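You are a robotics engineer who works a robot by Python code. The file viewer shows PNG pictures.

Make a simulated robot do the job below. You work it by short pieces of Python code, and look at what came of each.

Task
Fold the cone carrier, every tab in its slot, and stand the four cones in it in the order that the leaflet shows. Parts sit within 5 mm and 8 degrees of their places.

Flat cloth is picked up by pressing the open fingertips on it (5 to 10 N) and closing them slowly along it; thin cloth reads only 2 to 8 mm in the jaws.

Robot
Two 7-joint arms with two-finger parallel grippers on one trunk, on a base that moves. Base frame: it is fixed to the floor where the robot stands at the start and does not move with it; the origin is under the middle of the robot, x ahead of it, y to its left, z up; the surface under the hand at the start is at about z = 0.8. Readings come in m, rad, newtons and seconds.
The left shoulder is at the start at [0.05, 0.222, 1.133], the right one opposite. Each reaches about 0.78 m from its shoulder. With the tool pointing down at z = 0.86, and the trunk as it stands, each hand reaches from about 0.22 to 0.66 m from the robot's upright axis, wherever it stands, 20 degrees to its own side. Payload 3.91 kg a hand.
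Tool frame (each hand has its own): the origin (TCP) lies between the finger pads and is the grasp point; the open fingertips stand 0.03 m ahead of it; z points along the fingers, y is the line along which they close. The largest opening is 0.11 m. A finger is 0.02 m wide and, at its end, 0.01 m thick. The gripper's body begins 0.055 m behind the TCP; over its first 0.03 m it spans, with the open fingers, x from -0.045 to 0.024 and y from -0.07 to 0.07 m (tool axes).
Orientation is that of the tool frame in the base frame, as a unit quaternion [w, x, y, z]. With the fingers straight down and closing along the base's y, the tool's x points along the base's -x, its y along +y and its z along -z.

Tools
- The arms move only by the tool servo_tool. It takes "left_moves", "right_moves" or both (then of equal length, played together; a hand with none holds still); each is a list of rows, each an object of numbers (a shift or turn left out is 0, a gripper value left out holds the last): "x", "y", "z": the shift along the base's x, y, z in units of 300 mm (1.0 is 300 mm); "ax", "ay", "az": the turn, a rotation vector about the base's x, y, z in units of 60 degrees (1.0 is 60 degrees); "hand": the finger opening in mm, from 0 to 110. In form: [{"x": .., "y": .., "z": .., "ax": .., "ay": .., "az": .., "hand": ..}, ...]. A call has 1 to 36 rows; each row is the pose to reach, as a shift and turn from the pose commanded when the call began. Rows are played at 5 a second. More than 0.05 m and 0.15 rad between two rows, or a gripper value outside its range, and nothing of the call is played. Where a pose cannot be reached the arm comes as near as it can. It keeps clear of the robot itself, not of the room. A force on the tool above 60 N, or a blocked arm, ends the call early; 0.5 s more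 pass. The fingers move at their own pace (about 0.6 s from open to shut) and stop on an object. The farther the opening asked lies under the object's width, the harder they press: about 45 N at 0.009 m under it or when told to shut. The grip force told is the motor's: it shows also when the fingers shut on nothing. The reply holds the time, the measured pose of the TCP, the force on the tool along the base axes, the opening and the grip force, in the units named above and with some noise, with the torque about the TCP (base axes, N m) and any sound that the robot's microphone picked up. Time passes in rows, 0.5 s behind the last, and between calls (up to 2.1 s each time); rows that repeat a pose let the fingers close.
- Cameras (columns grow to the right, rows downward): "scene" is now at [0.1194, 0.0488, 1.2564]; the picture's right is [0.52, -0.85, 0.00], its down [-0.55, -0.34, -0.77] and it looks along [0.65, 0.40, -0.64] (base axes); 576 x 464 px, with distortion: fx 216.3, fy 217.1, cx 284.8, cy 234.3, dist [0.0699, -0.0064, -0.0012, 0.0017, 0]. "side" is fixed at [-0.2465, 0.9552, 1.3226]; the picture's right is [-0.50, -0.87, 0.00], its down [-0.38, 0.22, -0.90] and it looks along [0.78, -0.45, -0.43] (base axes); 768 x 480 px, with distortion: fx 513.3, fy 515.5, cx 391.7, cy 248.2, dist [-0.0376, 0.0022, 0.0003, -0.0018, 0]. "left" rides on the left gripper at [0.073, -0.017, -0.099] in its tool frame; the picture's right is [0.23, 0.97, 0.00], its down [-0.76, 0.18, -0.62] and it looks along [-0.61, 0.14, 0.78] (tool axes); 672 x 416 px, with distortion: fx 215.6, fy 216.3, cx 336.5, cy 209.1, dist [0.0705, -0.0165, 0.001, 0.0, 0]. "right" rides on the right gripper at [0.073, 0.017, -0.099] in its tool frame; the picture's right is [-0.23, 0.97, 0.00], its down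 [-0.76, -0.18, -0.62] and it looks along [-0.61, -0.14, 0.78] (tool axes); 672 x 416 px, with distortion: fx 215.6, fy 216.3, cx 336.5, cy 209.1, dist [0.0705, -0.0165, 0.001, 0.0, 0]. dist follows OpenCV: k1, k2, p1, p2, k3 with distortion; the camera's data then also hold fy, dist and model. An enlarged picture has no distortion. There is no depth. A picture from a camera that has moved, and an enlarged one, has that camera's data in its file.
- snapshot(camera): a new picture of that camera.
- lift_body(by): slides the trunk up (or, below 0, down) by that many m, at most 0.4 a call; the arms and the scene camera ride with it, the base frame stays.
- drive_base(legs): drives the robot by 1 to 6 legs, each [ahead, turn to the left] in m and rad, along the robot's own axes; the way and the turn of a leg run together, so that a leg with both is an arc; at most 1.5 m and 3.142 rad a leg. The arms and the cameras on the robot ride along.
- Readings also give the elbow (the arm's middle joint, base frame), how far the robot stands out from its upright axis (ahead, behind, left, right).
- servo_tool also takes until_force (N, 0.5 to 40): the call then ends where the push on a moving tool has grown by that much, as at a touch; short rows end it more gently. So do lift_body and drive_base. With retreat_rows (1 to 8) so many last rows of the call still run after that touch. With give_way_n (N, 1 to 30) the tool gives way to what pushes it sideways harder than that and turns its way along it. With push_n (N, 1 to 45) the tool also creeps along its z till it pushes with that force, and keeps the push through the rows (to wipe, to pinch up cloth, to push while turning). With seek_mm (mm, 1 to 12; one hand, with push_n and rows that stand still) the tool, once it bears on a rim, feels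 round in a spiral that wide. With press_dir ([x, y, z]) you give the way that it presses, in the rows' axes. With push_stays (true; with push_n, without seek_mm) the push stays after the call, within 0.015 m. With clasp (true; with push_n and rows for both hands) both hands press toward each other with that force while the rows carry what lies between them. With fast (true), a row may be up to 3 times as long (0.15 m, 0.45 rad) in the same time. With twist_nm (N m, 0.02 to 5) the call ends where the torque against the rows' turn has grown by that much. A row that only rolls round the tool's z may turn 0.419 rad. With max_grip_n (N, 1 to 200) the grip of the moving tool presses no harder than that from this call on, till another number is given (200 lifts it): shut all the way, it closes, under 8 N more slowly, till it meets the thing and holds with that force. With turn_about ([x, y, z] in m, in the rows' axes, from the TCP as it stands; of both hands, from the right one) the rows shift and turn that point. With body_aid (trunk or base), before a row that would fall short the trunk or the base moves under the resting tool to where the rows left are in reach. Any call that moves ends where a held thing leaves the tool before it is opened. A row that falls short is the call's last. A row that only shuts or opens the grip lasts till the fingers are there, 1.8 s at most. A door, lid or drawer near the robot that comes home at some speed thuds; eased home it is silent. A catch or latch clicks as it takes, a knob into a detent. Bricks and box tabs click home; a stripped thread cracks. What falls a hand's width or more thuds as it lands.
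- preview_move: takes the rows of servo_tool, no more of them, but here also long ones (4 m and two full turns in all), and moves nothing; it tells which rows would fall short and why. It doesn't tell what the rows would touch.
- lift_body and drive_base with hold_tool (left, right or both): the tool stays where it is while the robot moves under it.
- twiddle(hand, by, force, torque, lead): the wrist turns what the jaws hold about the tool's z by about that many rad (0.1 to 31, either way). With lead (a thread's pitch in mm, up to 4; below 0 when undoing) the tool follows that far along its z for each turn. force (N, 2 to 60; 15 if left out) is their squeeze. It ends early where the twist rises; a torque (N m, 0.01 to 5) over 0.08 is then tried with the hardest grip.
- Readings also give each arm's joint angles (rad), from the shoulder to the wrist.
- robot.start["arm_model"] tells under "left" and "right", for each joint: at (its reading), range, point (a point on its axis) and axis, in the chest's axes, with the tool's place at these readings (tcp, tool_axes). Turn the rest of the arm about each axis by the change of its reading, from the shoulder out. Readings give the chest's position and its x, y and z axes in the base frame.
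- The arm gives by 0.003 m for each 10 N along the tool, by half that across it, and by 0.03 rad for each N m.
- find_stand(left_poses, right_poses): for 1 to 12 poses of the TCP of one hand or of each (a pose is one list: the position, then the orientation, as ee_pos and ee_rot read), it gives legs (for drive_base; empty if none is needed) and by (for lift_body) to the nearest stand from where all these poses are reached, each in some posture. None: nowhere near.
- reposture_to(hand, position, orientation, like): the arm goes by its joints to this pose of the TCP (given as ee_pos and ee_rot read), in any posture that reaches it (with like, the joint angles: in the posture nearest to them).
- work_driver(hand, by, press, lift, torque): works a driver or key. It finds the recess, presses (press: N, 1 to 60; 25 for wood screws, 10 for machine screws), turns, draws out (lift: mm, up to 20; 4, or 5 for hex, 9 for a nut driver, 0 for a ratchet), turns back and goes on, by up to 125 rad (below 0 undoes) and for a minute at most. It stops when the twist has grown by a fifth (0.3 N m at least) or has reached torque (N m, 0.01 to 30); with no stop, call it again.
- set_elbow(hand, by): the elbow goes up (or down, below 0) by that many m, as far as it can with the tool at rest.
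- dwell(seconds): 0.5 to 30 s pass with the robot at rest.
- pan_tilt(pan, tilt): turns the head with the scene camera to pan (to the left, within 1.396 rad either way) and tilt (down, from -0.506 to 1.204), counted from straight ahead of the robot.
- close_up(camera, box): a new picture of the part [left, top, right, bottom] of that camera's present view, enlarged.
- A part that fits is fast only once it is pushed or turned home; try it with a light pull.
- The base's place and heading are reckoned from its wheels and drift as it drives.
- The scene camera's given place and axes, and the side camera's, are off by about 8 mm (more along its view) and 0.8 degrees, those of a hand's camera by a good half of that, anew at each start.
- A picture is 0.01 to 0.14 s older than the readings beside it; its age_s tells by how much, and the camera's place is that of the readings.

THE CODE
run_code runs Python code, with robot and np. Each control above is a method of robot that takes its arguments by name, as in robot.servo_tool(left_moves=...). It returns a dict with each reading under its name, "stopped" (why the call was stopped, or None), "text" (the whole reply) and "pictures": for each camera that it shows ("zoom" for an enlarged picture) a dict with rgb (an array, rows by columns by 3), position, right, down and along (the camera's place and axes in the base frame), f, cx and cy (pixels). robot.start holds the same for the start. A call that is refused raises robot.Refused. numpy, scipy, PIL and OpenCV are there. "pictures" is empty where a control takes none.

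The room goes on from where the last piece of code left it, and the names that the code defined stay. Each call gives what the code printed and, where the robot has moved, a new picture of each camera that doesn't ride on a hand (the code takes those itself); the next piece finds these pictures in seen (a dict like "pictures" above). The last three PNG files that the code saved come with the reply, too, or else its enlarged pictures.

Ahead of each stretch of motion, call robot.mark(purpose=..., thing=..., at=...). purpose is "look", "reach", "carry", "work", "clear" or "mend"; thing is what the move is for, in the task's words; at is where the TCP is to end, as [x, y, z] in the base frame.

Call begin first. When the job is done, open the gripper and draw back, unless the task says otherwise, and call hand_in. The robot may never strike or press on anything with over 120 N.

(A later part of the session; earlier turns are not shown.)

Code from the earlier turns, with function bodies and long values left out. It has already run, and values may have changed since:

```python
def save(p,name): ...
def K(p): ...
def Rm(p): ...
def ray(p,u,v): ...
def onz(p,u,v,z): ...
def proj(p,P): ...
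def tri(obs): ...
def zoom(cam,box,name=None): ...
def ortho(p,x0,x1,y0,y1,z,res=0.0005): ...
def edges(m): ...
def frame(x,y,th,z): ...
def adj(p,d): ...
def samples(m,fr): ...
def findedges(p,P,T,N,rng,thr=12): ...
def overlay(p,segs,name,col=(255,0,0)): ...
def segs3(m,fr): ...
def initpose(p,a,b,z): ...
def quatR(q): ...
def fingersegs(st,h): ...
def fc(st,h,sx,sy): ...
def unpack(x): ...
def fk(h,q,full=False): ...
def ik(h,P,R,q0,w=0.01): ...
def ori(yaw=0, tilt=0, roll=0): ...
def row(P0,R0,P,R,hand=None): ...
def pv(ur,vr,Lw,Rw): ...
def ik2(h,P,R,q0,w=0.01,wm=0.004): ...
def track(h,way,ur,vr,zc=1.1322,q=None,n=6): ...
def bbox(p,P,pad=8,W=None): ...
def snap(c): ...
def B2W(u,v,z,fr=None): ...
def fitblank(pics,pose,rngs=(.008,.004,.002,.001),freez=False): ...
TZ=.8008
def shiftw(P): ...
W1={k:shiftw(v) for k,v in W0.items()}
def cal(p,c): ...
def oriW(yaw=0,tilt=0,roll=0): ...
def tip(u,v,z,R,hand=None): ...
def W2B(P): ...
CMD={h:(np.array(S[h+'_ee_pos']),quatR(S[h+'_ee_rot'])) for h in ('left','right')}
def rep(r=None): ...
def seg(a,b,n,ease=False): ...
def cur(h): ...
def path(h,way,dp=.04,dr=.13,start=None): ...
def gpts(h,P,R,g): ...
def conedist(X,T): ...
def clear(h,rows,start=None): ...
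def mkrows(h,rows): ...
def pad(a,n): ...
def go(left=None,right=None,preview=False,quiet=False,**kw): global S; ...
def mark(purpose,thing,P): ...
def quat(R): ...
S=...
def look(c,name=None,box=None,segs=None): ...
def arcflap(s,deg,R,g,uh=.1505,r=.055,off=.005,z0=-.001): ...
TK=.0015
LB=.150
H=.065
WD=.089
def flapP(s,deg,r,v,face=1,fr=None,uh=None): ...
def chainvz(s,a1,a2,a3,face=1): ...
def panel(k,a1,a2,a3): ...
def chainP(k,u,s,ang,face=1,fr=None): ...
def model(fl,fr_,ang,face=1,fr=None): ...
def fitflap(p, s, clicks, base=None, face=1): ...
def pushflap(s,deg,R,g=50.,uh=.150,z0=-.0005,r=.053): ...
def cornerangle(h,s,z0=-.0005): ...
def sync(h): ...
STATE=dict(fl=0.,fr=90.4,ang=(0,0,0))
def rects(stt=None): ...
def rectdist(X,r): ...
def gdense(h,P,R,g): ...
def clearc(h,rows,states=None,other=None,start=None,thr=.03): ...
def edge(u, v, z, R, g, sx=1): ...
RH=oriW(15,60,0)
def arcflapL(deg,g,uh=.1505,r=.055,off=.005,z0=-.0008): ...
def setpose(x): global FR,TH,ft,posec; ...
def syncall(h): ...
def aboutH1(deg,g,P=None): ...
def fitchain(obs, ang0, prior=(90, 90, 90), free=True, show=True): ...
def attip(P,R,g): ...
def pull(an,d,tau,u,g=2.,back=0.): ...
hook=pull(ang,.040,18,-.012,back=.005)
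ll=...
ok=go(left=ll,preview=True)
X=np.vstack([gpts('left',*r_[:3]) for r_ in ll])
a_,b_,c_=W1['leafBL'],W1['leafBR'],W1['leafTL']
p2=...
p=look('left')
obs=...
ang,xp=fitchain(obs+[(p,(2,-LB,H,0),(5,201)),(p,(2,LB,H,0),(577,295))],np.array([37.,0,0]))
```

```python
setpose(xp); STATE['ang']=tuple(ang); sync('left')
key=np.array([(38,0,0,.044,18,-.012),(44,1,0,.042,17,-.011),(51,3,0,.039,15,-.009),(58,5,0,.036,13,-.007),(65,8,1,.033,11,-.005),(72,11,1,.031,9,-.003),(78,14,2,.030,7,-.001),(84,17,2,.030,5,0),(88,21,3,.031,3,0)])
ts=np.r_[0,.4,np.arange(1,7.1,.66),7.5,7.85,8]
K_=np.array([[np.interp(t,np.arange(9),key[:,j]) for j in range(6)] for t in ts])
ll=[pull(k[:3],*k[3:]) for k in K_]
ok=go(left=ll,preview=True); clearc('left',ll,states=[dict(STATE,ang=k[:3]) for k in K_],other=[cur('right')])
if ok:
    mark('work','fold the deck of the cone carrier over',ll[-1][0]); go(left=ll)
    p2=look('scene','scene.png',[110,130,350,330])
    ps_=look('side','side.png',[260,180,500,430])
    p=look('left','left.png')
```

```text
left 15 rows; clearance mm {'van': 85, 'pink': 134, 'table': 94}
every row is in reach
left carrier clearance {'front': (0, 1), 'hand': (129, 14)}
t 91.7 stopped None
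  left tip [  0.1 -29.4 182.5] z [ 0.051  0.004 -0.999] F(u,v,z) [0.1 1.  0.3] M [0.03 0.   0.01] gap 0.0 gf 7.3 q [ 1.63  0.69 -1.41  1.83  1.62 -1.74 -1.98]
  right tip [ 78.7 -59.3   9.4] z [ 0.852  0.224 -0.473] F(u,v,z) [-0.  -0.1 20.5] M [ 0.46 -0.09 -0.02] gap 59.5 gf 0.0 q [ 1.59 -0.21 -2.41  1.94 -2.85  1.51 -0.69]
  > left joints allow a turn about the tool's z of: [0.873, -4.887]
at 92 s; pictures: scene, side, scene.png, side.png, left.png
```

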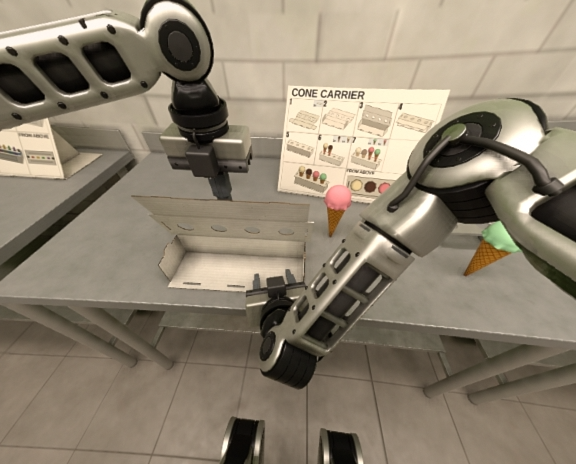

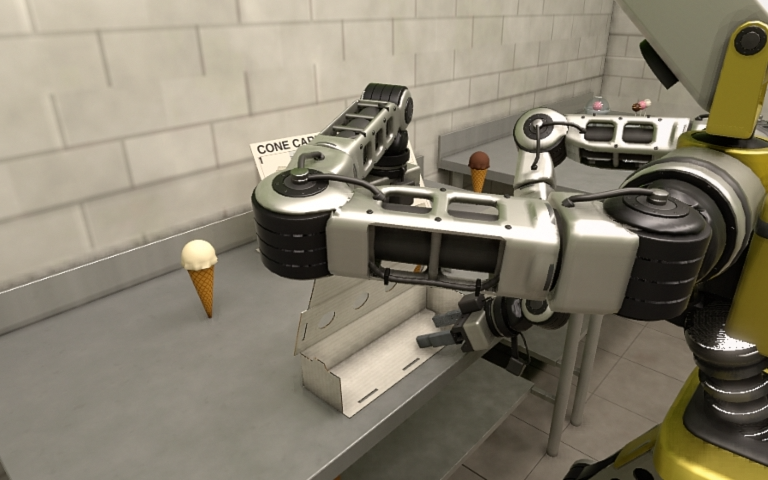

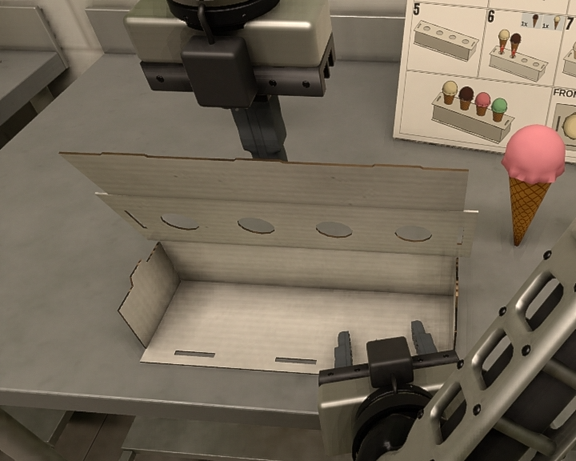

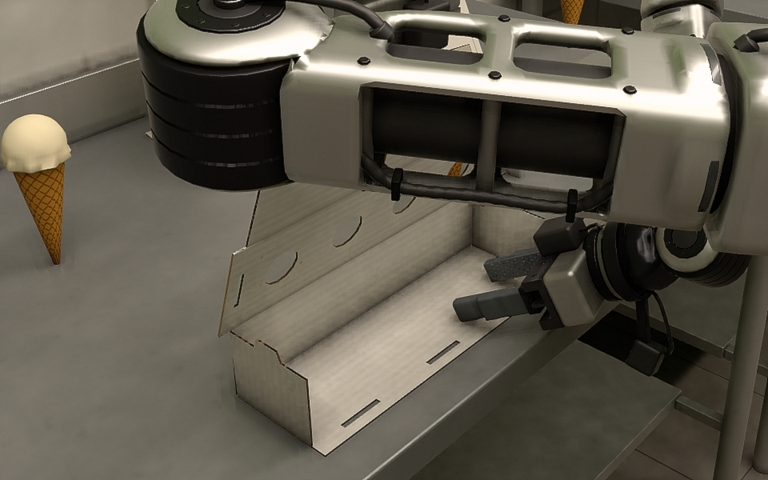

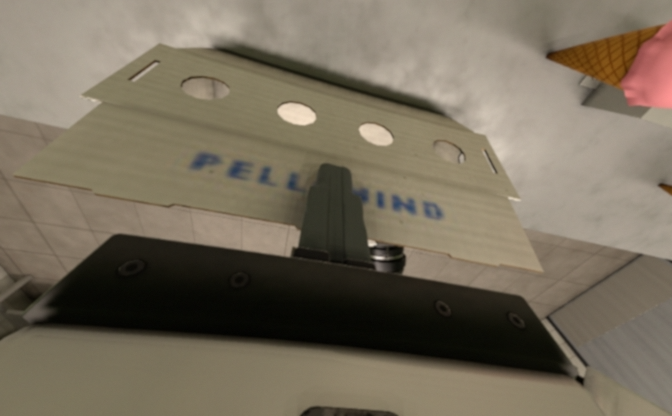

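```python
obs=[(p2,(2,-LB,H,0),(60,153)),(p2,(2,LB,H,0),(468,170)),(p2,(1,.162,WD+.0013,0),(478,212)),(p2,(1,-.162,WD+.0013,0),(96,193)),(p2,(1,.108,.0453,0),(413,233.5)),(p2,(1,.036,.0453,0),(334,229.5)),(p2,(1,-.036,.0453,0),(256,225)),(p2,(1,-.108,.0453,0),(180,221)),(p2,('b',0,-.0893),(295.5,361)),(p2,('b',-LB,-.1013),(140,361)),
(p,(2,-LB,H,0),(16,176)),(p,(2,LB,H,0),(542,270)),(p,(1,-.162,WD+.0013,0),(83,95)),(p,(1,.162,WD+.0013,0),(520,199)),(p,(1,-.162,-.0013,0),(162,44)),(p,(1,.162,-.0013,0),(484,135)),(p,(1,-.036,.0453,0),(297,113)),(p,(1,.036,.0453,0),(376,134)),
(ps_,(1,-.162,WD+.0013,0),(234,253)),(ps_,(1,-.162,-.0013,0),(220,336)),(ps_,('b',-LB,-.1013),(325,455))]
ang,xp=fitchain(obs,np.array([88.,20,3]))
overlay(ps_,model(90,90.5,ang,0,frame(*xp,TZ)),'z1.png')
overlay(p2,model(90,90.5,ang,0,frame(*xp,TZ)),'z2.png')
```

```text
angles [92.  16.2  3.3] shift [ 0.5  1.6 -1.7] yaw 0.0 res [-2.  1.  2.  2.  1.  1. -1.  1.  1.  0.  1.  0.  1.  1.  0.  1.  1. -1.  1.  0. -2.  0.  2.  3. -2. -0.  2.  1. -1. -1.  1. -0.  1. -0.  1. -0. -0.  2. -1.
  3. -0.  2.]
at 92 s; pictures: z1.png, z2.png
```

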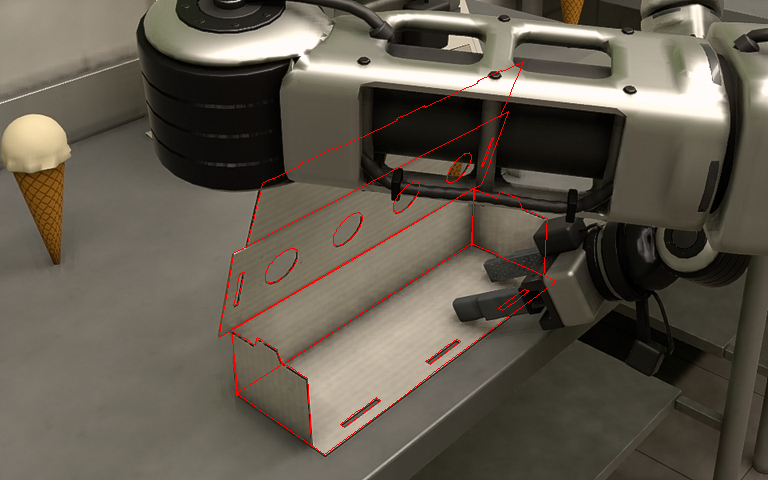

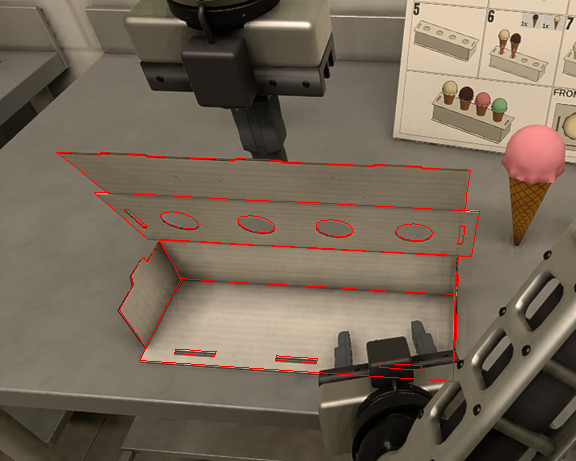

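```python
STATE['ang']=tuple(ang); sync('left')
def deckpush(phi,rho,tau=0,u=0.,g=2.,H2=(-.001,.0652)):
    R=oriW(0,tau,180); a=np.radians(phi)
    C=B2W(u,H2[0]-rho*np.sin(a)+TK/2*np.cos(a),H2[1]+rho*np.cos(a)+TK/2*np.sin(a))
    return (C+.01*R[:,0]-.03*R[:,2],R,g)
kk=[(20.5,.119,2),(24,.110,1),(28.5,.099,0),(34,.088,0),(41,.078,0),(49,.072,0),(56,.069,0),(60,.068,0)]
ll=[deckpush(*k) for k in kk]
ok=go(left=ll,preview=True); sts=[dict(STATE,ang=(91,k[0]-1,5)) for k in kk]
clearc('left',ll,states=sts,other=[cur('right')]); clearc('right',[cur('right')]*len(kk),states=sts,thr=.06)
if ok:
    mark('work','fold the deck of the cone carrier over',ll[-1][0]); go(left=ll)
    p2=look('scene','scene.png',[110,150,350,350])
    ps_=look('side','side.png',[260,220,520,430])
    p=look('left','left.png')
```

```text
left 8 rows; clearance mm {'table': 99}
every row is in reach
left carrier clearance {'deck': (0, 7), 'front': (0, 2), 'hand': (70, 7)}
right carrier clearance {'flapR': (10, 0), 'tabR': (34, 0), 'back': (42, 0), 'deck': (24, 7), 'front': (23, 7)}
t 93.6 stopped None
  left tip [ -0.  -48.7 101.3] z [-0.003  0.007 -1.   ] F(u,v,z) [-0.2 -0.8  2.1] M [0.01 0.01 0.01] gap 0.0 gf 7.6 q [ 1.44  0.71 -1.48  1.89  1.48 -1.61 -1.95]
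  right tip [ 78.7 -59.1   9.3] z [ 0.852  0.224 -0.473] F(u,v,z) [ 0.1  1.  19.6] M [ 0.43 -0.06 -0.01] gap 59.5 gf 0.0 q [ 1.56 -0.22 -2.43  1.91 -2.87  1.51 -0.68]
  > left joints allow a turn about the tool's z of: [1.047, -4.887]
at 94 s; pictures: scene, side, scene.png, side.png, left.png
```

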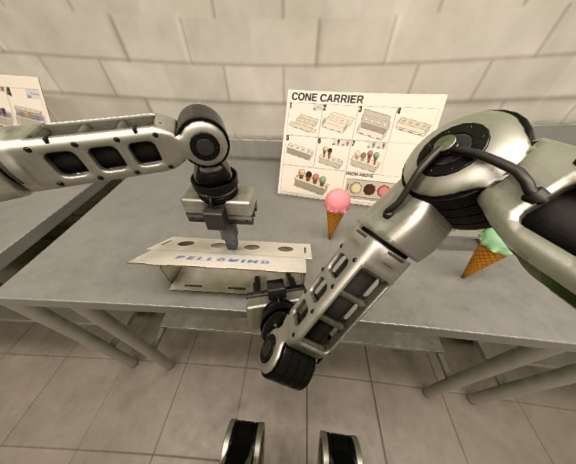

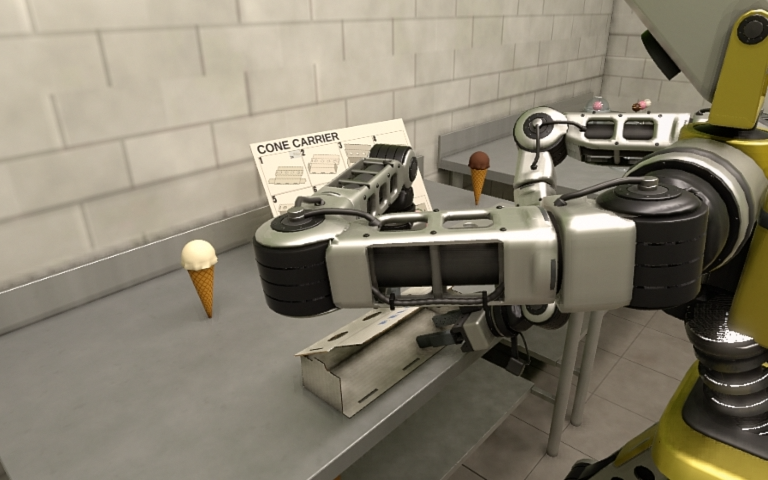

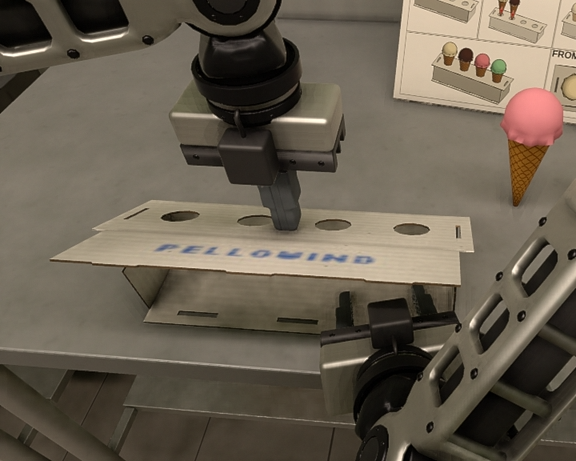

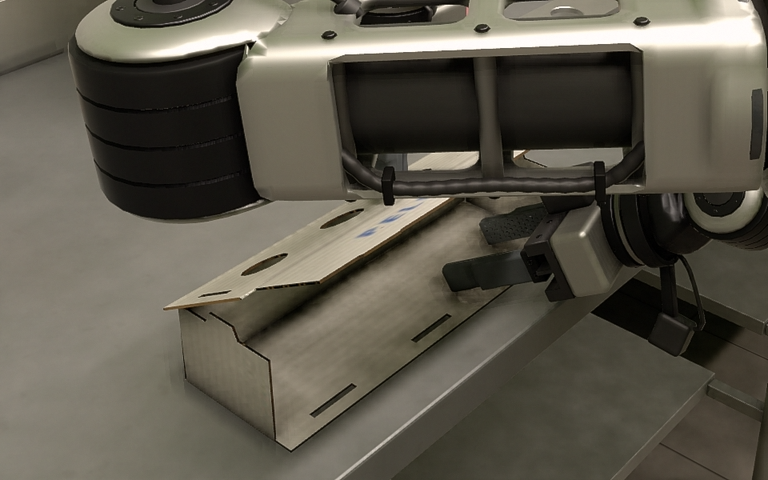

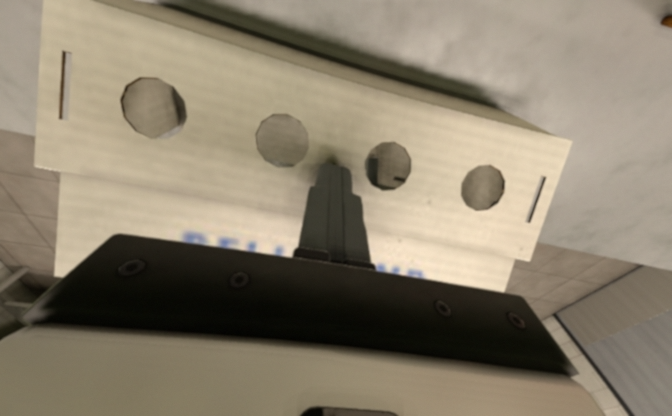

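```python
obs=[(p2,(2,-LB,H,0),(50,260)),(p2,(2,LB,H,0),(460,285)),(p2,(1,.162,WD+.0013,-1),(473,252)),(p2,(1,-.162,WD+.0013,-1),(93,228)),(p2,(1,.162,-.0013,-1),(471,217)),(p2,(1,-.162,-.0013,-1),(147,200)),(p2,('b',0,-.0893),(297,321)),(p2,('b',-LB,-.1013),(144,321)),(p2,('b',-.1,-.0893),(197.5,314)),
(p,(1,-.162,WD+.0013,-1),(34,166)),(p,(1,.162,WD+.0013,-1),(530,261)),(p,(1,.162,-.0013,-1),(571,141)),(p,(1,-.036,.0453,-1),(282,140)),(p,(1,.036,.0453,-1),(388,166)),(p,(1,-.108,.0453,-1),(153,108)),(p,(1,.108,.0453,-1),(483,187)),
(ps_,(1,-.162,WD+.0013,0),(241,298)),(ps_,(1,-.162,-.0013,0),(164,308)),(ps_,('b',-LB,-.1013),(291,450)),(ps_,(2,-LB,H,0),(319,283))]
ang,xp=fitchain(obs,np.array([90.,60,3]))
a=fitflap(ps_,-1,{1:(269,361),0:(274,441),7:(184,378),6:(179,311)},[((-LB,-.1013),(291,450))],face=-1)
STATE['ang']=tuple(ang); syncall('right')
RD_=oriW(12,50,0)
rr=path('right',[tip(.081,-.066,.020,RH,60),tip(.094,-.108,.026,oriW(18,58,0),50),tip(.15,-.122,.035,oriW(20,52,0),30),tip(.215,-.125,.06,oriW(20,46,0),10),tip(.215,-.13,.11,oriW(18,46,0),2)],dp=.035)
go(right=rr,preview=True); clearc('right',rr,other=[cur('left')])
```

```text
angles [91.4 58.4 -0.9] shift [ 0.4  1.  -0.9] yaw -0.11 res [-2. -0.  2.  2.  2.  1. -1.  2. -1.  1.  5. -0.  1. -0. -0.  0.  1. -0. -3. -1. -1. -0.  3. -2.  0.  1.  0.  1. -1. -0.  0.  2.  0.  3. -1.  2. -0.  1.  2.
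 -1.]
angle 88.7 shift [ 0.5  1.2 -0.8] res [-1.1  1.2  0.8  1.   2.7  2.9 -2.  -6.6 -0.1  1. ]
right 9 rows; clearance mm {'table': 4}
right hand would fall short: row 7, 8, 9 (row 7: joint 3, 5 at its end (1 is at the shoulder); short by 0.025 m and 0.035 rad; the last pose is in reach with the trunk moved by -0.25 m; with body_aid the robot looks for a place from which the rows are in reach)
right carrier clearance {'flapR': (11, 3), 'tabR': (29, 0), 'deck': (19, 0), 'front': (18, 0), 'hand': (74, 0)}
at 94 s; pictures: scene, side
```

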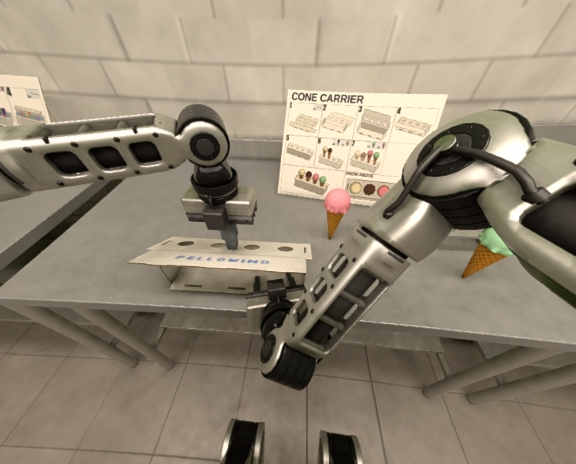

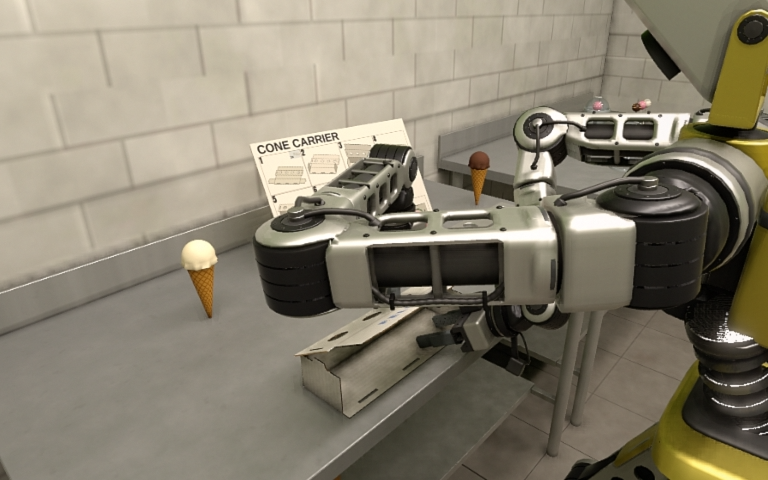

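```python
def cand(y1,t1,y2,t2,y3,t3):
    return path('right',[tip(.081,-.066,.020,oriW(14,59,0),60),tip(.090,-.108,.026,oriW(y1,t1,0),50),tip(.15,-.122,.032,oriW(y2,t2,0),30),tip(.215,-.122,.05,oriW(y3,t3,0),10),tip(.22,-.125,.10,oriW(y3,t3-6,0),2)],dp=.035)
for c_ in [(10,56,5,50,0,42),(8,56,0,52,-5,44),(12,54,10,46,10,36)]:
    rr=cand(*c_); print(c_); go(right=rr,preview=True); clearc('right',rr,other=[cur('left')])
q=np.array(S['right_joint angles'])
track('right',[('a',(.09,-.108,.026),ori(10,56,0)),('b',(.15,-.122,.032),ori(5,50,0)),('c',(.215,-.122,.05),ori(0,42,0)),('d',(.22,-.125,.10),ori(0,36,0)),('D0',(.06,-.135,.075),ori(0,36,0)),('D1',(.06,-.10,.02),ori(0,45,0))],.13,-.474,q=q,zc=S['chest position'][2]);
```

```text
(10, 56, 5, 50, 0, 42)
right 9 rows; clearance mm {'table': 4}
every row is in reach
right carrier clearance {'flapR': (12, 0), 'tabR': (29, 0), 'deck': (19, 0), 'front': (9, 6), 'hand': (72, 0)}
(8, 56, 0, 52, -5, 44)
right 9 rows; clearance mm {'table': 4}
every row is in reach
right carrier clearance {'flapR': (12, 0), 'tabR': (29, 0), 'deck': (19, 0), 'front': (6, 6), 'hand': (72, 0)}
(12, 54, 10, 46, 10, 36)
right 9 rows; clearance mm {'table': 4}
every row is in reach
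right carrier clearance {'flapR': (12, 0), 'tabR': (29, 0), 'deck': (19, 0), 'front': (10, 6), 'hand': (72, 0)}
right a [ 1.53 -0.13 -2.3   2.08 -2.76  1.66 -0.74] err 0.0000 0.000 elbow [ 0.34 -0.17  1.12]
right b [ 1.58  0.01 -2.3   2.26 -2.69  1.67 -0.69] err 0.0000 0.000 elbow [ 0.35 -0.21  1.13]
right c [ 1.71  0.27 -2.3   2.42 -2.59  1.54 -0.74] err 0.0000 0.000 elbow [ 0.34 -0.29  1.17]
right d [ 1.86  0.41 -2.12  2.49 -2.31  1.45 -0.92] err 0.0000 0.000 elbow [ 0.32 -0.32  1.21]
right D0 [ 1.71 -0.16 -1.96  2.02 -2.14  1.53 -0.85] err 0.0000 0.000 elbow [ 0.34 -0.16  1.17]
right D1 [ 1.56 -0.21 -2.15  1.89 -2.41  1.54 -0.8 ] err 0.0000 0.000 elbow [ 0.34 -0.14  1.13]
at 94 s; pictures: scene, side
```

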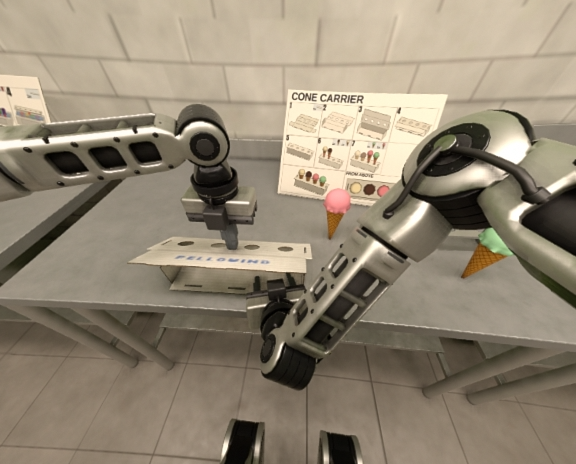

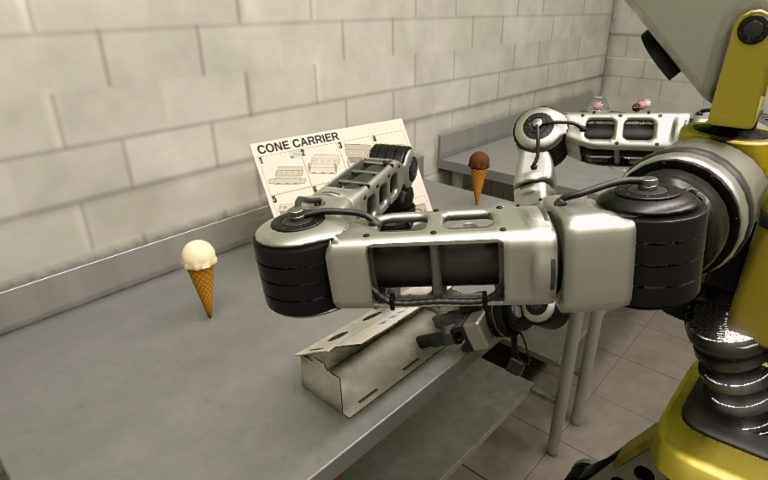

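```python
CMD['right']=(np.array(S['right_ee_pos'])-[0,0,.006],RH)
rr=path('right',[tip(.081,-.066,.019,oriW(14,59,0),60),tip(.090,-.108,.024,oriW(12,56,0),50),tip(.16,-.122,.028,oriW(10,50,0),30),tip(.235,-.120,.04,oriW(8,43,0),10),tip(.24,-.12,.075,oriW(8,38,0),2)],dp=.035)
ok=go(right=rr,preview=True); clearc('right',rr,other=[cur('left')])
if ok:
    mark('clear','base of the cone carrier',rr[-1][0]); go(right=rr,max_grip_n=30)
    p2=look('scene','scene.png',[110,170,350,330])
    ps_=look('side','side.png',[260,220,520,430])
    p=look('right','right.png')
```

```text
right 11 rows; clearance mm {'table': 0}
right hand would fall short: row 11 (row 11: joint 4 at its end (1 is at the shoulder); short by 0.01 m and 0.017 rad; the last pose is in reach with the trunk moved by 0.05 m; with body_aid the robot looks for a place from which the rows are in reach)
right carrier clearance {'flapR': (12, 0), 'deck': (19, 0), 'front': (18, 0), 'hand': (72, 0)}
at 94 s; pictures: scene, side
```

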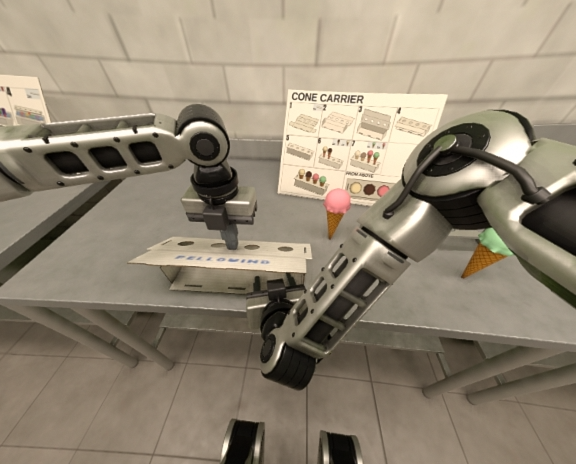

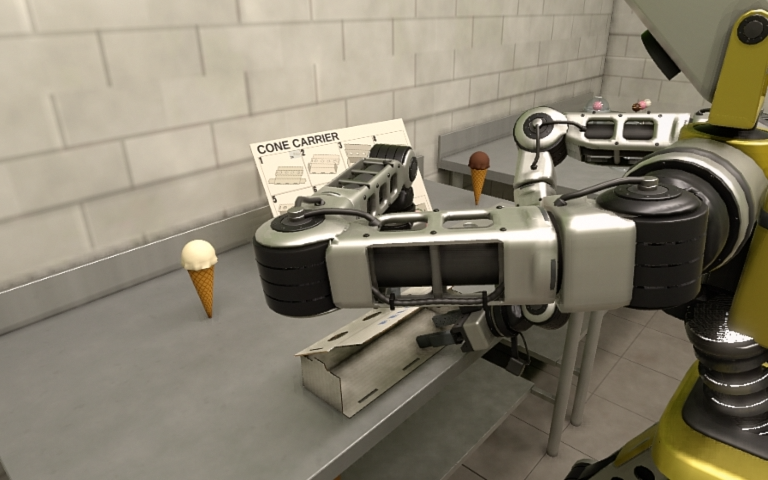

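```python
rr=path('right',[tip(.081,-.066,.019,oriW(14,59,0),60),tip(.090,-.108,.024,oriW(12,56,0),50),tip(.16,-.122,.028,oriW(10,50,0),30),tip(.232,-.115,.04,oriW(8,43,0),10),tip(.24,-.095,.065,oriW(8,36,0),2)],dp=.035)
ok=go(right=rr,preview=True); clearc('right',rr,other=[cur('left')])
if ok:
    mark('clear','base of the cone carrier',rr[-1][0]); go(right=rr,max_grip_n=30)
    p2=look('scene','scene.png',[110,170,350,330])
    ps_=look('side','side.png',[260,220,520,430])
    p=look('right','right.png')
```

```text
right 11 rows; clearance mm {'pink': 146, 'table': 0}
every row is in reach
right carrier clearance {'flapR': (12, 0), 'deck': (19, 0), 'front': (16, 9), 'hand': (72, 0)}
t 96.3 stopped None
  left tip [ -1.  -49.4 100.7] z [-0.005  0.007 -1.   ] F(u,v,z) [0.4 0.4 1.3] M [-0.    0.03  0.03] gap 0.0 gf 7.4 q [ 1.44  0.71 -1.48  1.89  1.48 -1.61 -1.95]
  right tip [242.4 -96.3  63.1] z [ 0.582  0.078 -0.809] F(u,v,z) [-0.5  0.2  1. ] M [ 0.   -0.02  0.02] gap 0.2 gf 34.5 q [ 1.92  0.41 -2.37  2.43 -2.52  1.18 -0.96]
  > right joints allow a turn about the tool's z of: [5.061, -2.269]
at 96 s; pictures: scene, side, scene.png, side.png, right.png
```

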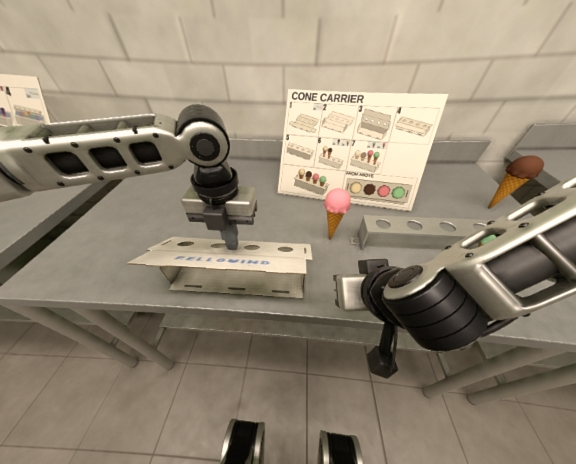

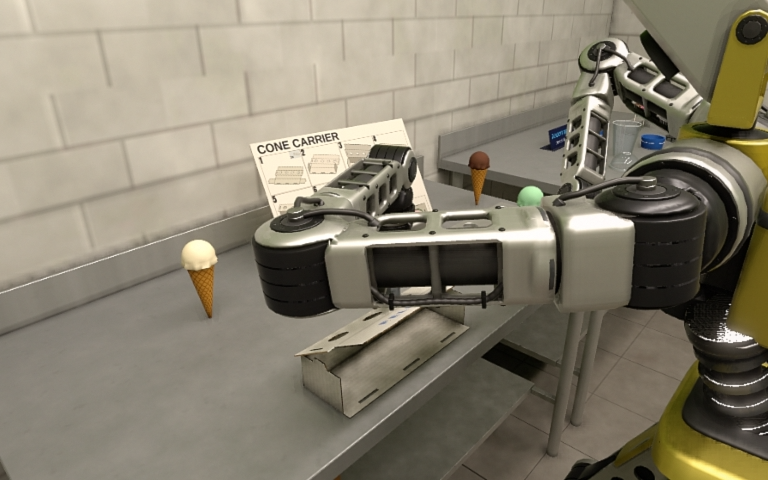

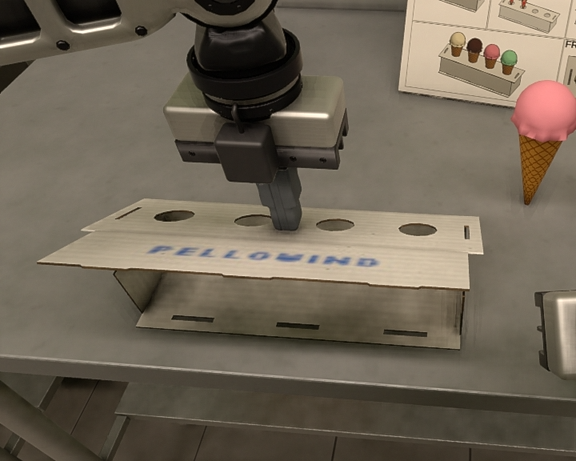

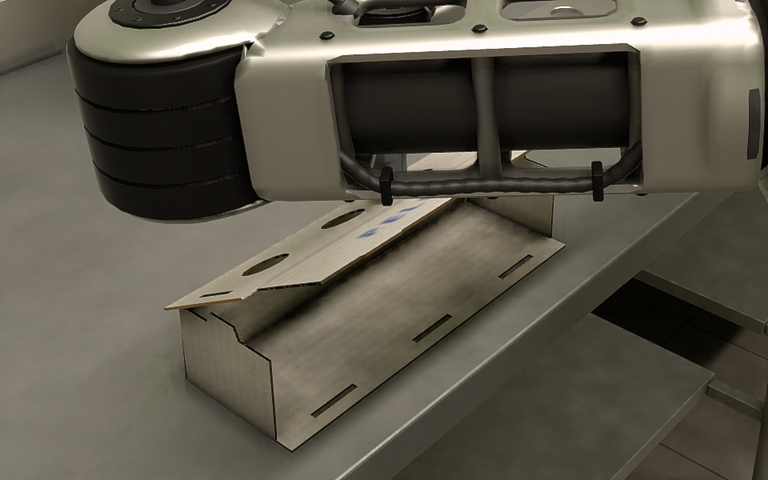

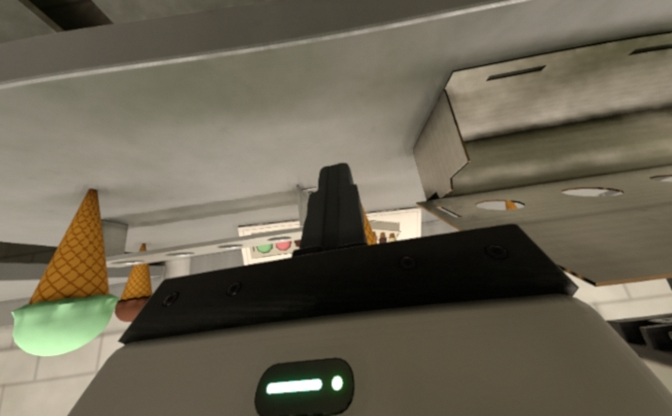

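```python
sync('left')
ll=[deckpush(ph,.068) for ph in (64,69,73,76)]
mark('work','close the deck of the cone carrier onto its tabs',deckpush(90,.068)[0]); go(left=ll)
pa=look('right','right.png',[390,110,550,230])
pb=look('left','left.png',[20,30,200,170])
pc=look('side','side.png',[280,325,380,420])
```

```text
t 97.4 stopped None
  left tip [  0.2 -56.6  82.6] z [-0.005  0.007 -1.   ] F(u,v,z) [0.2 0.2 2. ] M [-0.   -0.01 -0.01] gap 0.0 gf 7.5 q [ 1.41  0.72 -1.5   1.92  1.44 -1.58 -1.93]
  right tip [242.5 -96.5  62.9] z [ 0.586  0.077 -0.807] F(u,v,z) [-0.8  0.2 -0.1] M [-0.01 -0.01 -0.03] gap 0.2 gf 34.5 q [ 1.92  0.41 -2.37  2.43 -2.52  1.18 -0.96]
  > left joints allow a turn about the tool's z of: [1.047, -5.061]
at 97 s; pictures: scene, side, right.png, left.png, side.png
```

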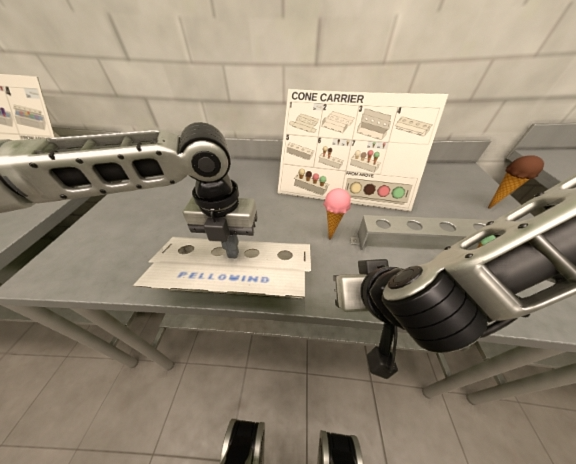

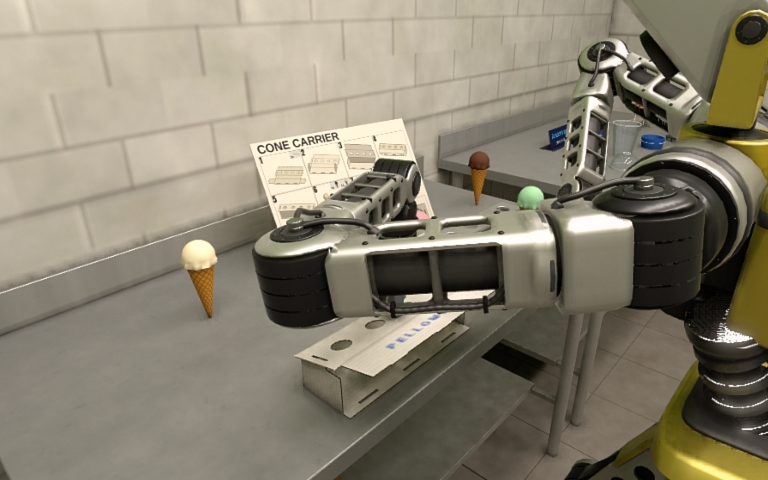

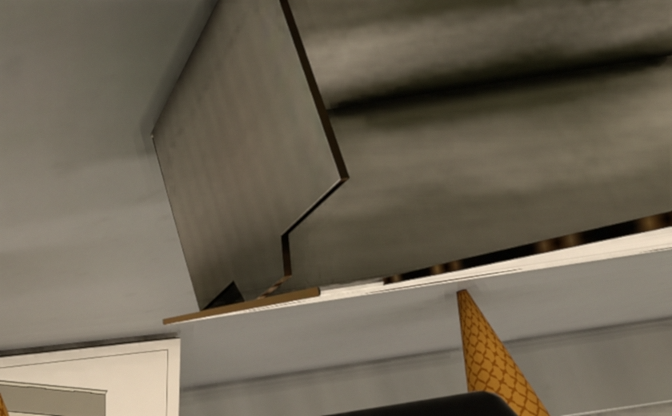

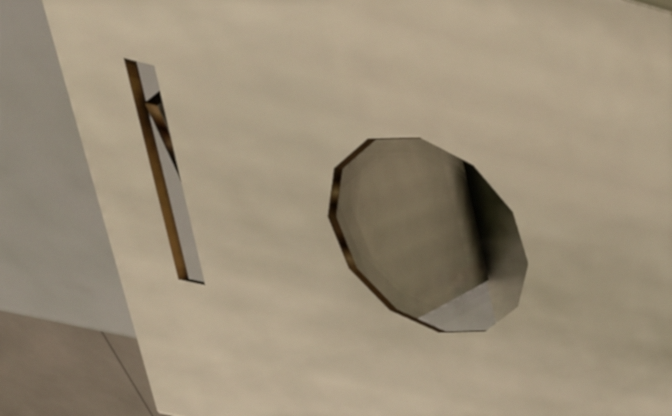

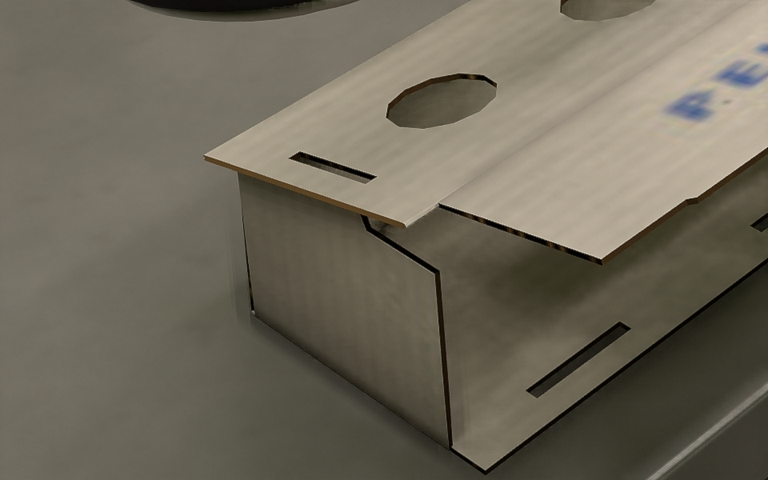

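```python
pd=look('scene','scene0.png',[285,232,330,275])
ll=[deckpush(ph,.068) for ph in (79,82,85,88,90,92)]
go(left=ll,until_force=6)
pd=look('scene','scene.png',[120,215,330,320])
pc=look('side','side.png',[280,325,380,420])
```

```text
t 99.4 stopped stopped in row 6 (left hand): the force on the tool changed by as much as was asked; the commanded pose now lies on the row's line, as far along as the tool got
  left tip [  0.3 -57.3  67.4] z [-0.005  0.007 -1.   ] F(u,v,z) [0.6 0.  1.4] M [ 0.03 -0.03  0.  ] gap 0.0 gf 7.6 q [ 1.38  0.72 -1.52  1.92  1.41 -1.56 -1.93]
  right tip [242.4 -96.5  62.9] z [ 0.586  0.077 -0.807] F(u,v,z) [-0.3 -0.6  0.1] M [0.   0.01 0.03] gap 0.2 gf 34.6 q [ 1.92  0.41 -2.37  2.43 -2.52  1.18 -0.96]
  > left joints allow a turn about the tool's z of: [1.047, -5.061]
  > stopped in row 6 (left hand): the force on the tool changed by as much as was asked; the commanded pose now lies on the row's line, as far along as the tool got
at 99 s; pictures: scene, side, scene0.png, scene.png, side.png
```

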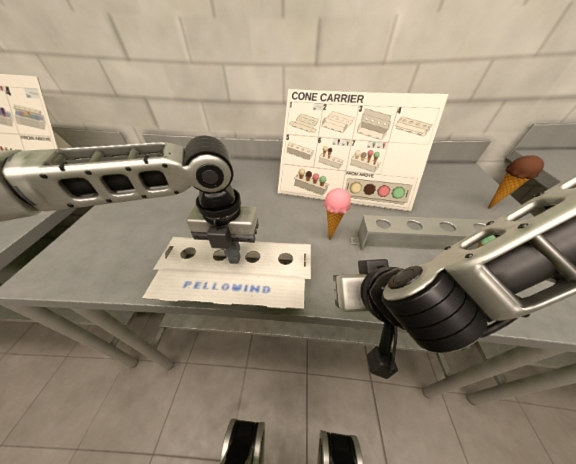

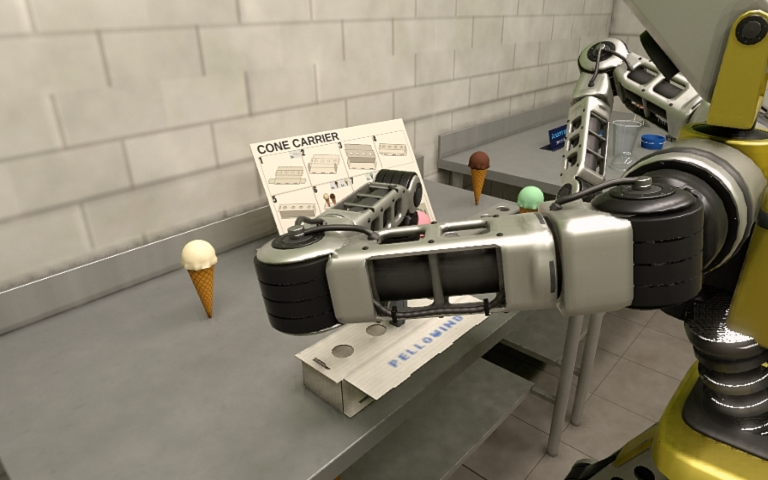

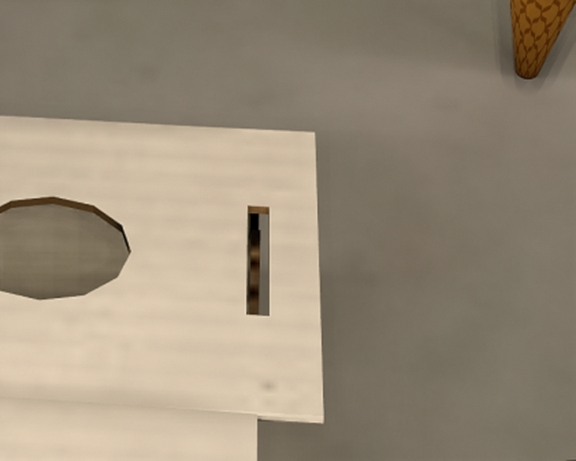

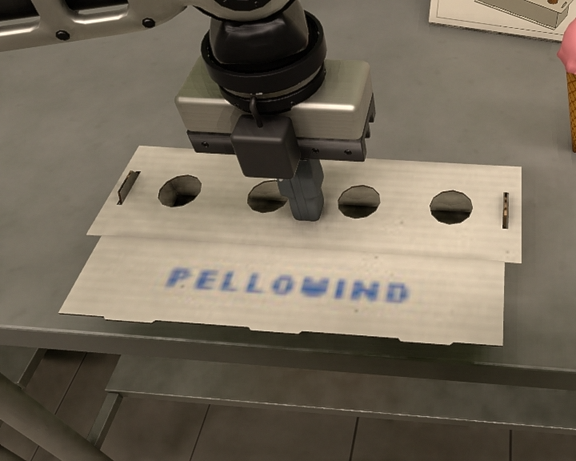

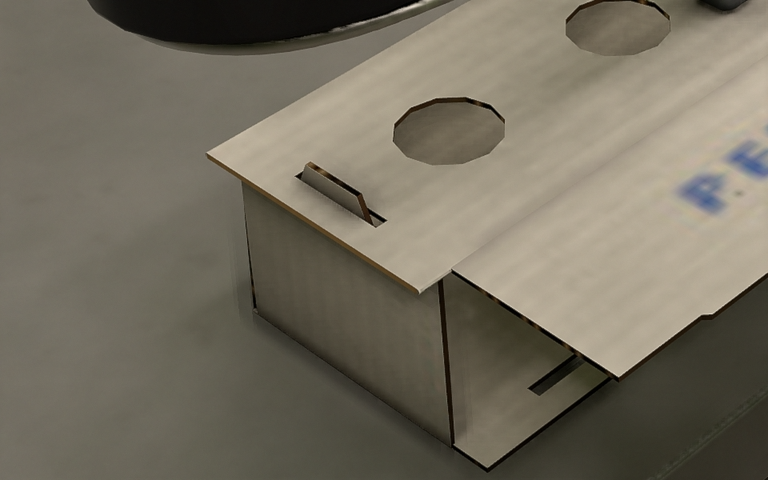

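```python
mark('work','press the deck of the cone carrier home',deckpush(90,.068)[0])
go(left=[cur('left')]*5,push_n=15,push_stays=True)
p2=look('scene','scene.png',[120,215,330,320])
ps_=look('side','side.png',[280,300,480,425])
p=look('left','left.png')
```

```text
t 100.5 stopped None
  left tip [  0.3 -57.1  66.9] z [ 0.001  0.008 -1.   ] F(u,v,z) [-2.6 -2.2 15.8] M [-0.04  0.08  0.03] gap 0.0 gf 7.4 q [ 1.37  0.72 -1.52  1.91  1.4  -1.56 -1.93]
  right tip [242.2 -96.3  62.5] z [ 0.586  0.077 -0.807] F(u,v,z) [-0.2  0.1  0.2] M [ 0.   -0.02  0.  ] gap 0.2 gf 34.9 q [ 1.92  0.41 -2.37  2.43 -2.53  1.18 -0.96]
  > left joints allow a turn about the tool's z of: [1.047, -5.061]
at 101 s; pictures: scene, side, scene.png, side.png, left.png
```

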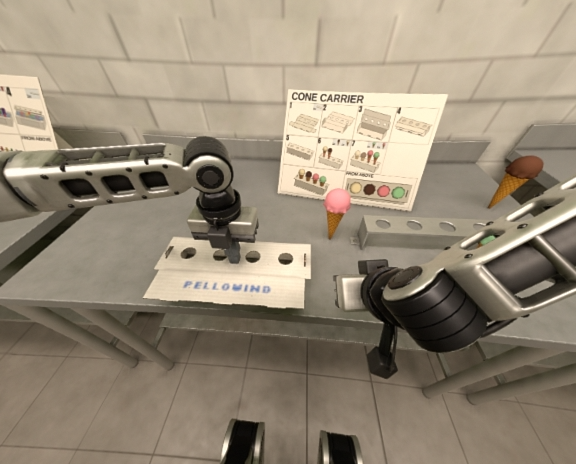

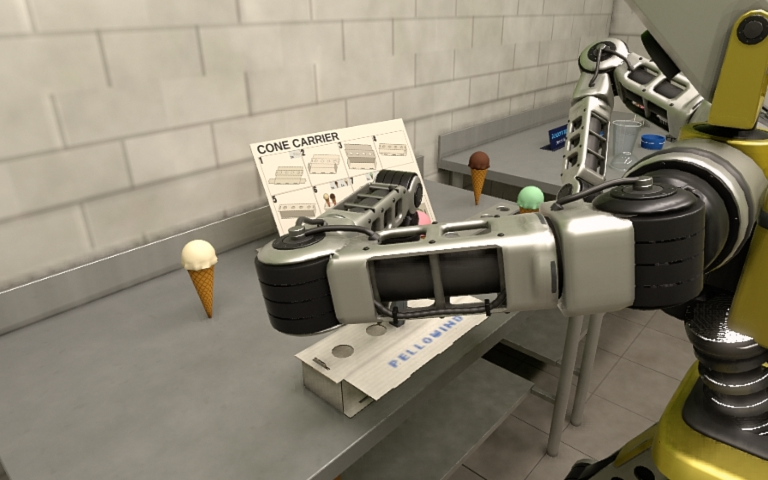

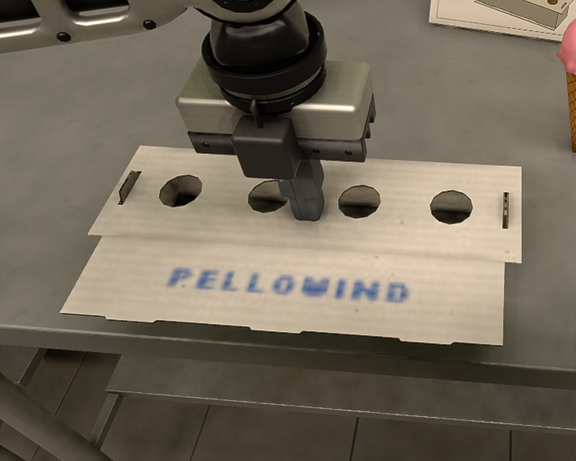

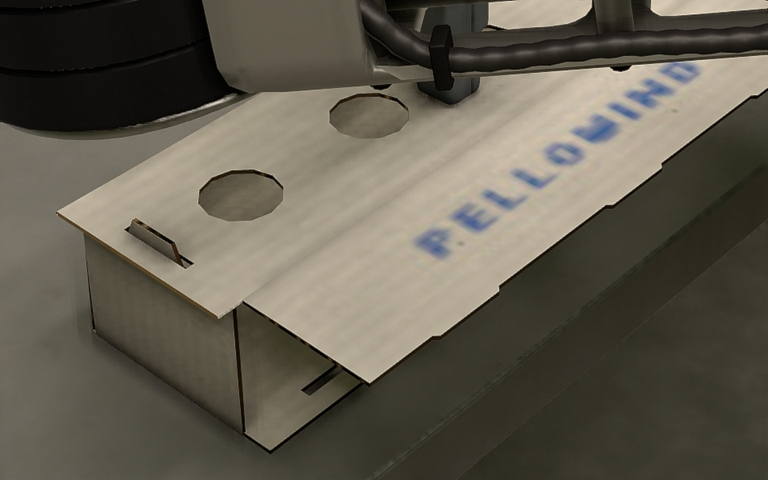

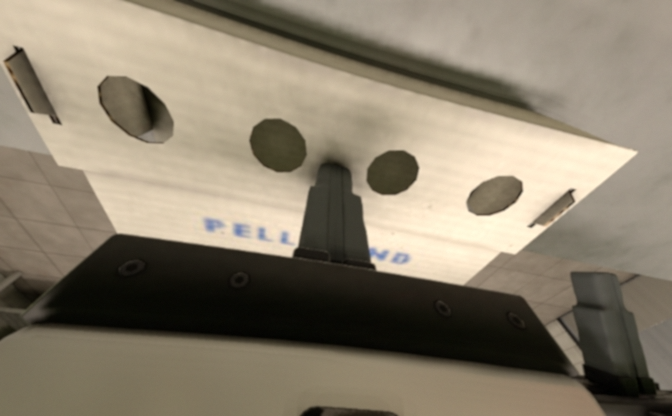

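```python
print(S['text'][-400:])
obs=[(p2,(2,-LB,H,-1),(61,312)),(p2,(2,LB,H,-1),(503,344)),(p2,(1,.162,WD+.0013,-1),(522,262)),(p2,(1,-.162,WD+.0013,-1),(88,234)),(p2,(1,.162,-.0013,-1),(521,167)),(p2,(1,-.162,-.0013,-1),(140,146)),(p2,(1,.108,.0453,-1),(451.5,207)),(p2,(1,.036,.0453,-1),(359.5,201.5)),(p2,(1,-.108,.0453,-1),(180.5,191)),
(p,(1,-.162,WD+.0013,-1),(58,165)),(p,(1,.162,WD+.0013,-1),(514,254)),(p,(1,.162,-.0013,-1),(636,152)),(p,(1,-.036,.0453,-1),(278,145)),(p,(1,.036,.0453,-1),(392.5,172)),
(ps_,(1,-.162,WD+.0013,-1),(219,316)),(ps_,(1,-.162,-.0013,-1),(57,212)),(ps_,('b',-LB,-.1013),(270,450)),(ps_,(2,-LB,H,-1),(369,382))]
ang,xp=fitchain(obs,np.array([90.,90,0]))
setpose(xp); STATE['ang']=tuple(ang); syncall('right')
overlay(ps_,model(90,90.5,ang,-1),'z1.png')
H3,_=panel(2,*ang); print(H3)
def frontpush(a3,r,tau,u,yaw=0,g=2.,gap=0.):
    # the fingertip's nearest edge touches the wall's outer face at r from the crease
    R=oriW(yaw,tau,0); an=(ang[0],ang[1],a3); C=chainP(2,u,r,an,-1); n=chainP(2,u,r,an,1)-C; n/=np.linalg.norm(n)
    sx=np.clip((R[:,0]@n)/.25,-1,1); T=C-sx*.01*R[:,0]; d=.01*abs(R[:,0]@n)-((C-T)@n)
    return (T-(d+gap)*n-.03*R[:,2],R,g)
UD=.05
kk=[(0,.042,38),(10,.042,39),(22,.042,40),(35,.043,42),(48,.044,44),(60,.045,46),(70,.046,47),(77,.046,48)]
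pre=path('right',[tip(.215,-.115,.088,oriW(5,37,0),2),tip(.14,-.128,.094,oriW(2,37,0),2),tip(.075,-.13,.09,oriW(0,38,0),2),frontpush(0,.042,38,UD,gap=.008)],dp=.04)
rr=[frontpush(*k,UD) for k in kk]
go(right=pre+rr+[frontpush(92,.046,48,UD)],preview=True); clearc('right',pre,other=[cur('left')]); clearc('right',rr,states=[dict(STATE,ang=(ang[0],ang[1],k[0])) for k in kk],other=[cur('left')])
for r_ in rr: print((W2B(r_[0]+.03*r_[1][:,2])*1000).round(1))
```

```text
5]
right_elbow: [0.3906, 0.1295, 1.225]
left joints allow a turn about the tool's z of: [1.047, -5.061]
trunk travel left (down, up): [-0.383, 0.099]
robot x, y, heading: [-0.0115, 0.3452, 0.305]
stands out: [0.507, 0.293, 0.463, 0.397]
chest position: [-0.0114, 0.3476, 1.1407]
chest axes: [[0.9546, 0.2979, 0.0013], [-0.2979, 0.9546, 0.0001], [-0.0012, -0.0005, 1.0]]
head pan, tilt: [0.099, 0.801]
angles [91.6 88.5 -0.4] shift [ 1.5  0.3 -1.2] yaw -0.23 res [-3.  0.  1.  3.  1.  1. -0. -0.  2. -0.  1. -1.  1.  1.  1.  1.  1.  0. -3. -2.  1. -0.  3. -2.  1.  2. -0.  2. -1.  1. -1. -0. -1.  2.  3. -0.]
[-0.0908  0.0657]
right 16 rows; clearance mm {'table': 4}
every row is in reach
right carrier clearance {'front': (7, 6), 'hand': (39, 6)}
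right carrier clearance {'deck': (23, 2), 'front': (0, 5), 'hand': (39, 0)}
[  50.  -124.9   72.6]
[  50.  -124.5   65.4]
[  50.  -122.3   57.1]
[  50.  -123.2   45.4]
[  50.  -123.1   31.9]
[  50.  -120.7   20.1]
[  50.  -114.    15.4]
[  50.  -108.5   13.6]
at 101 s; pictures: scene, side, z1.png
```

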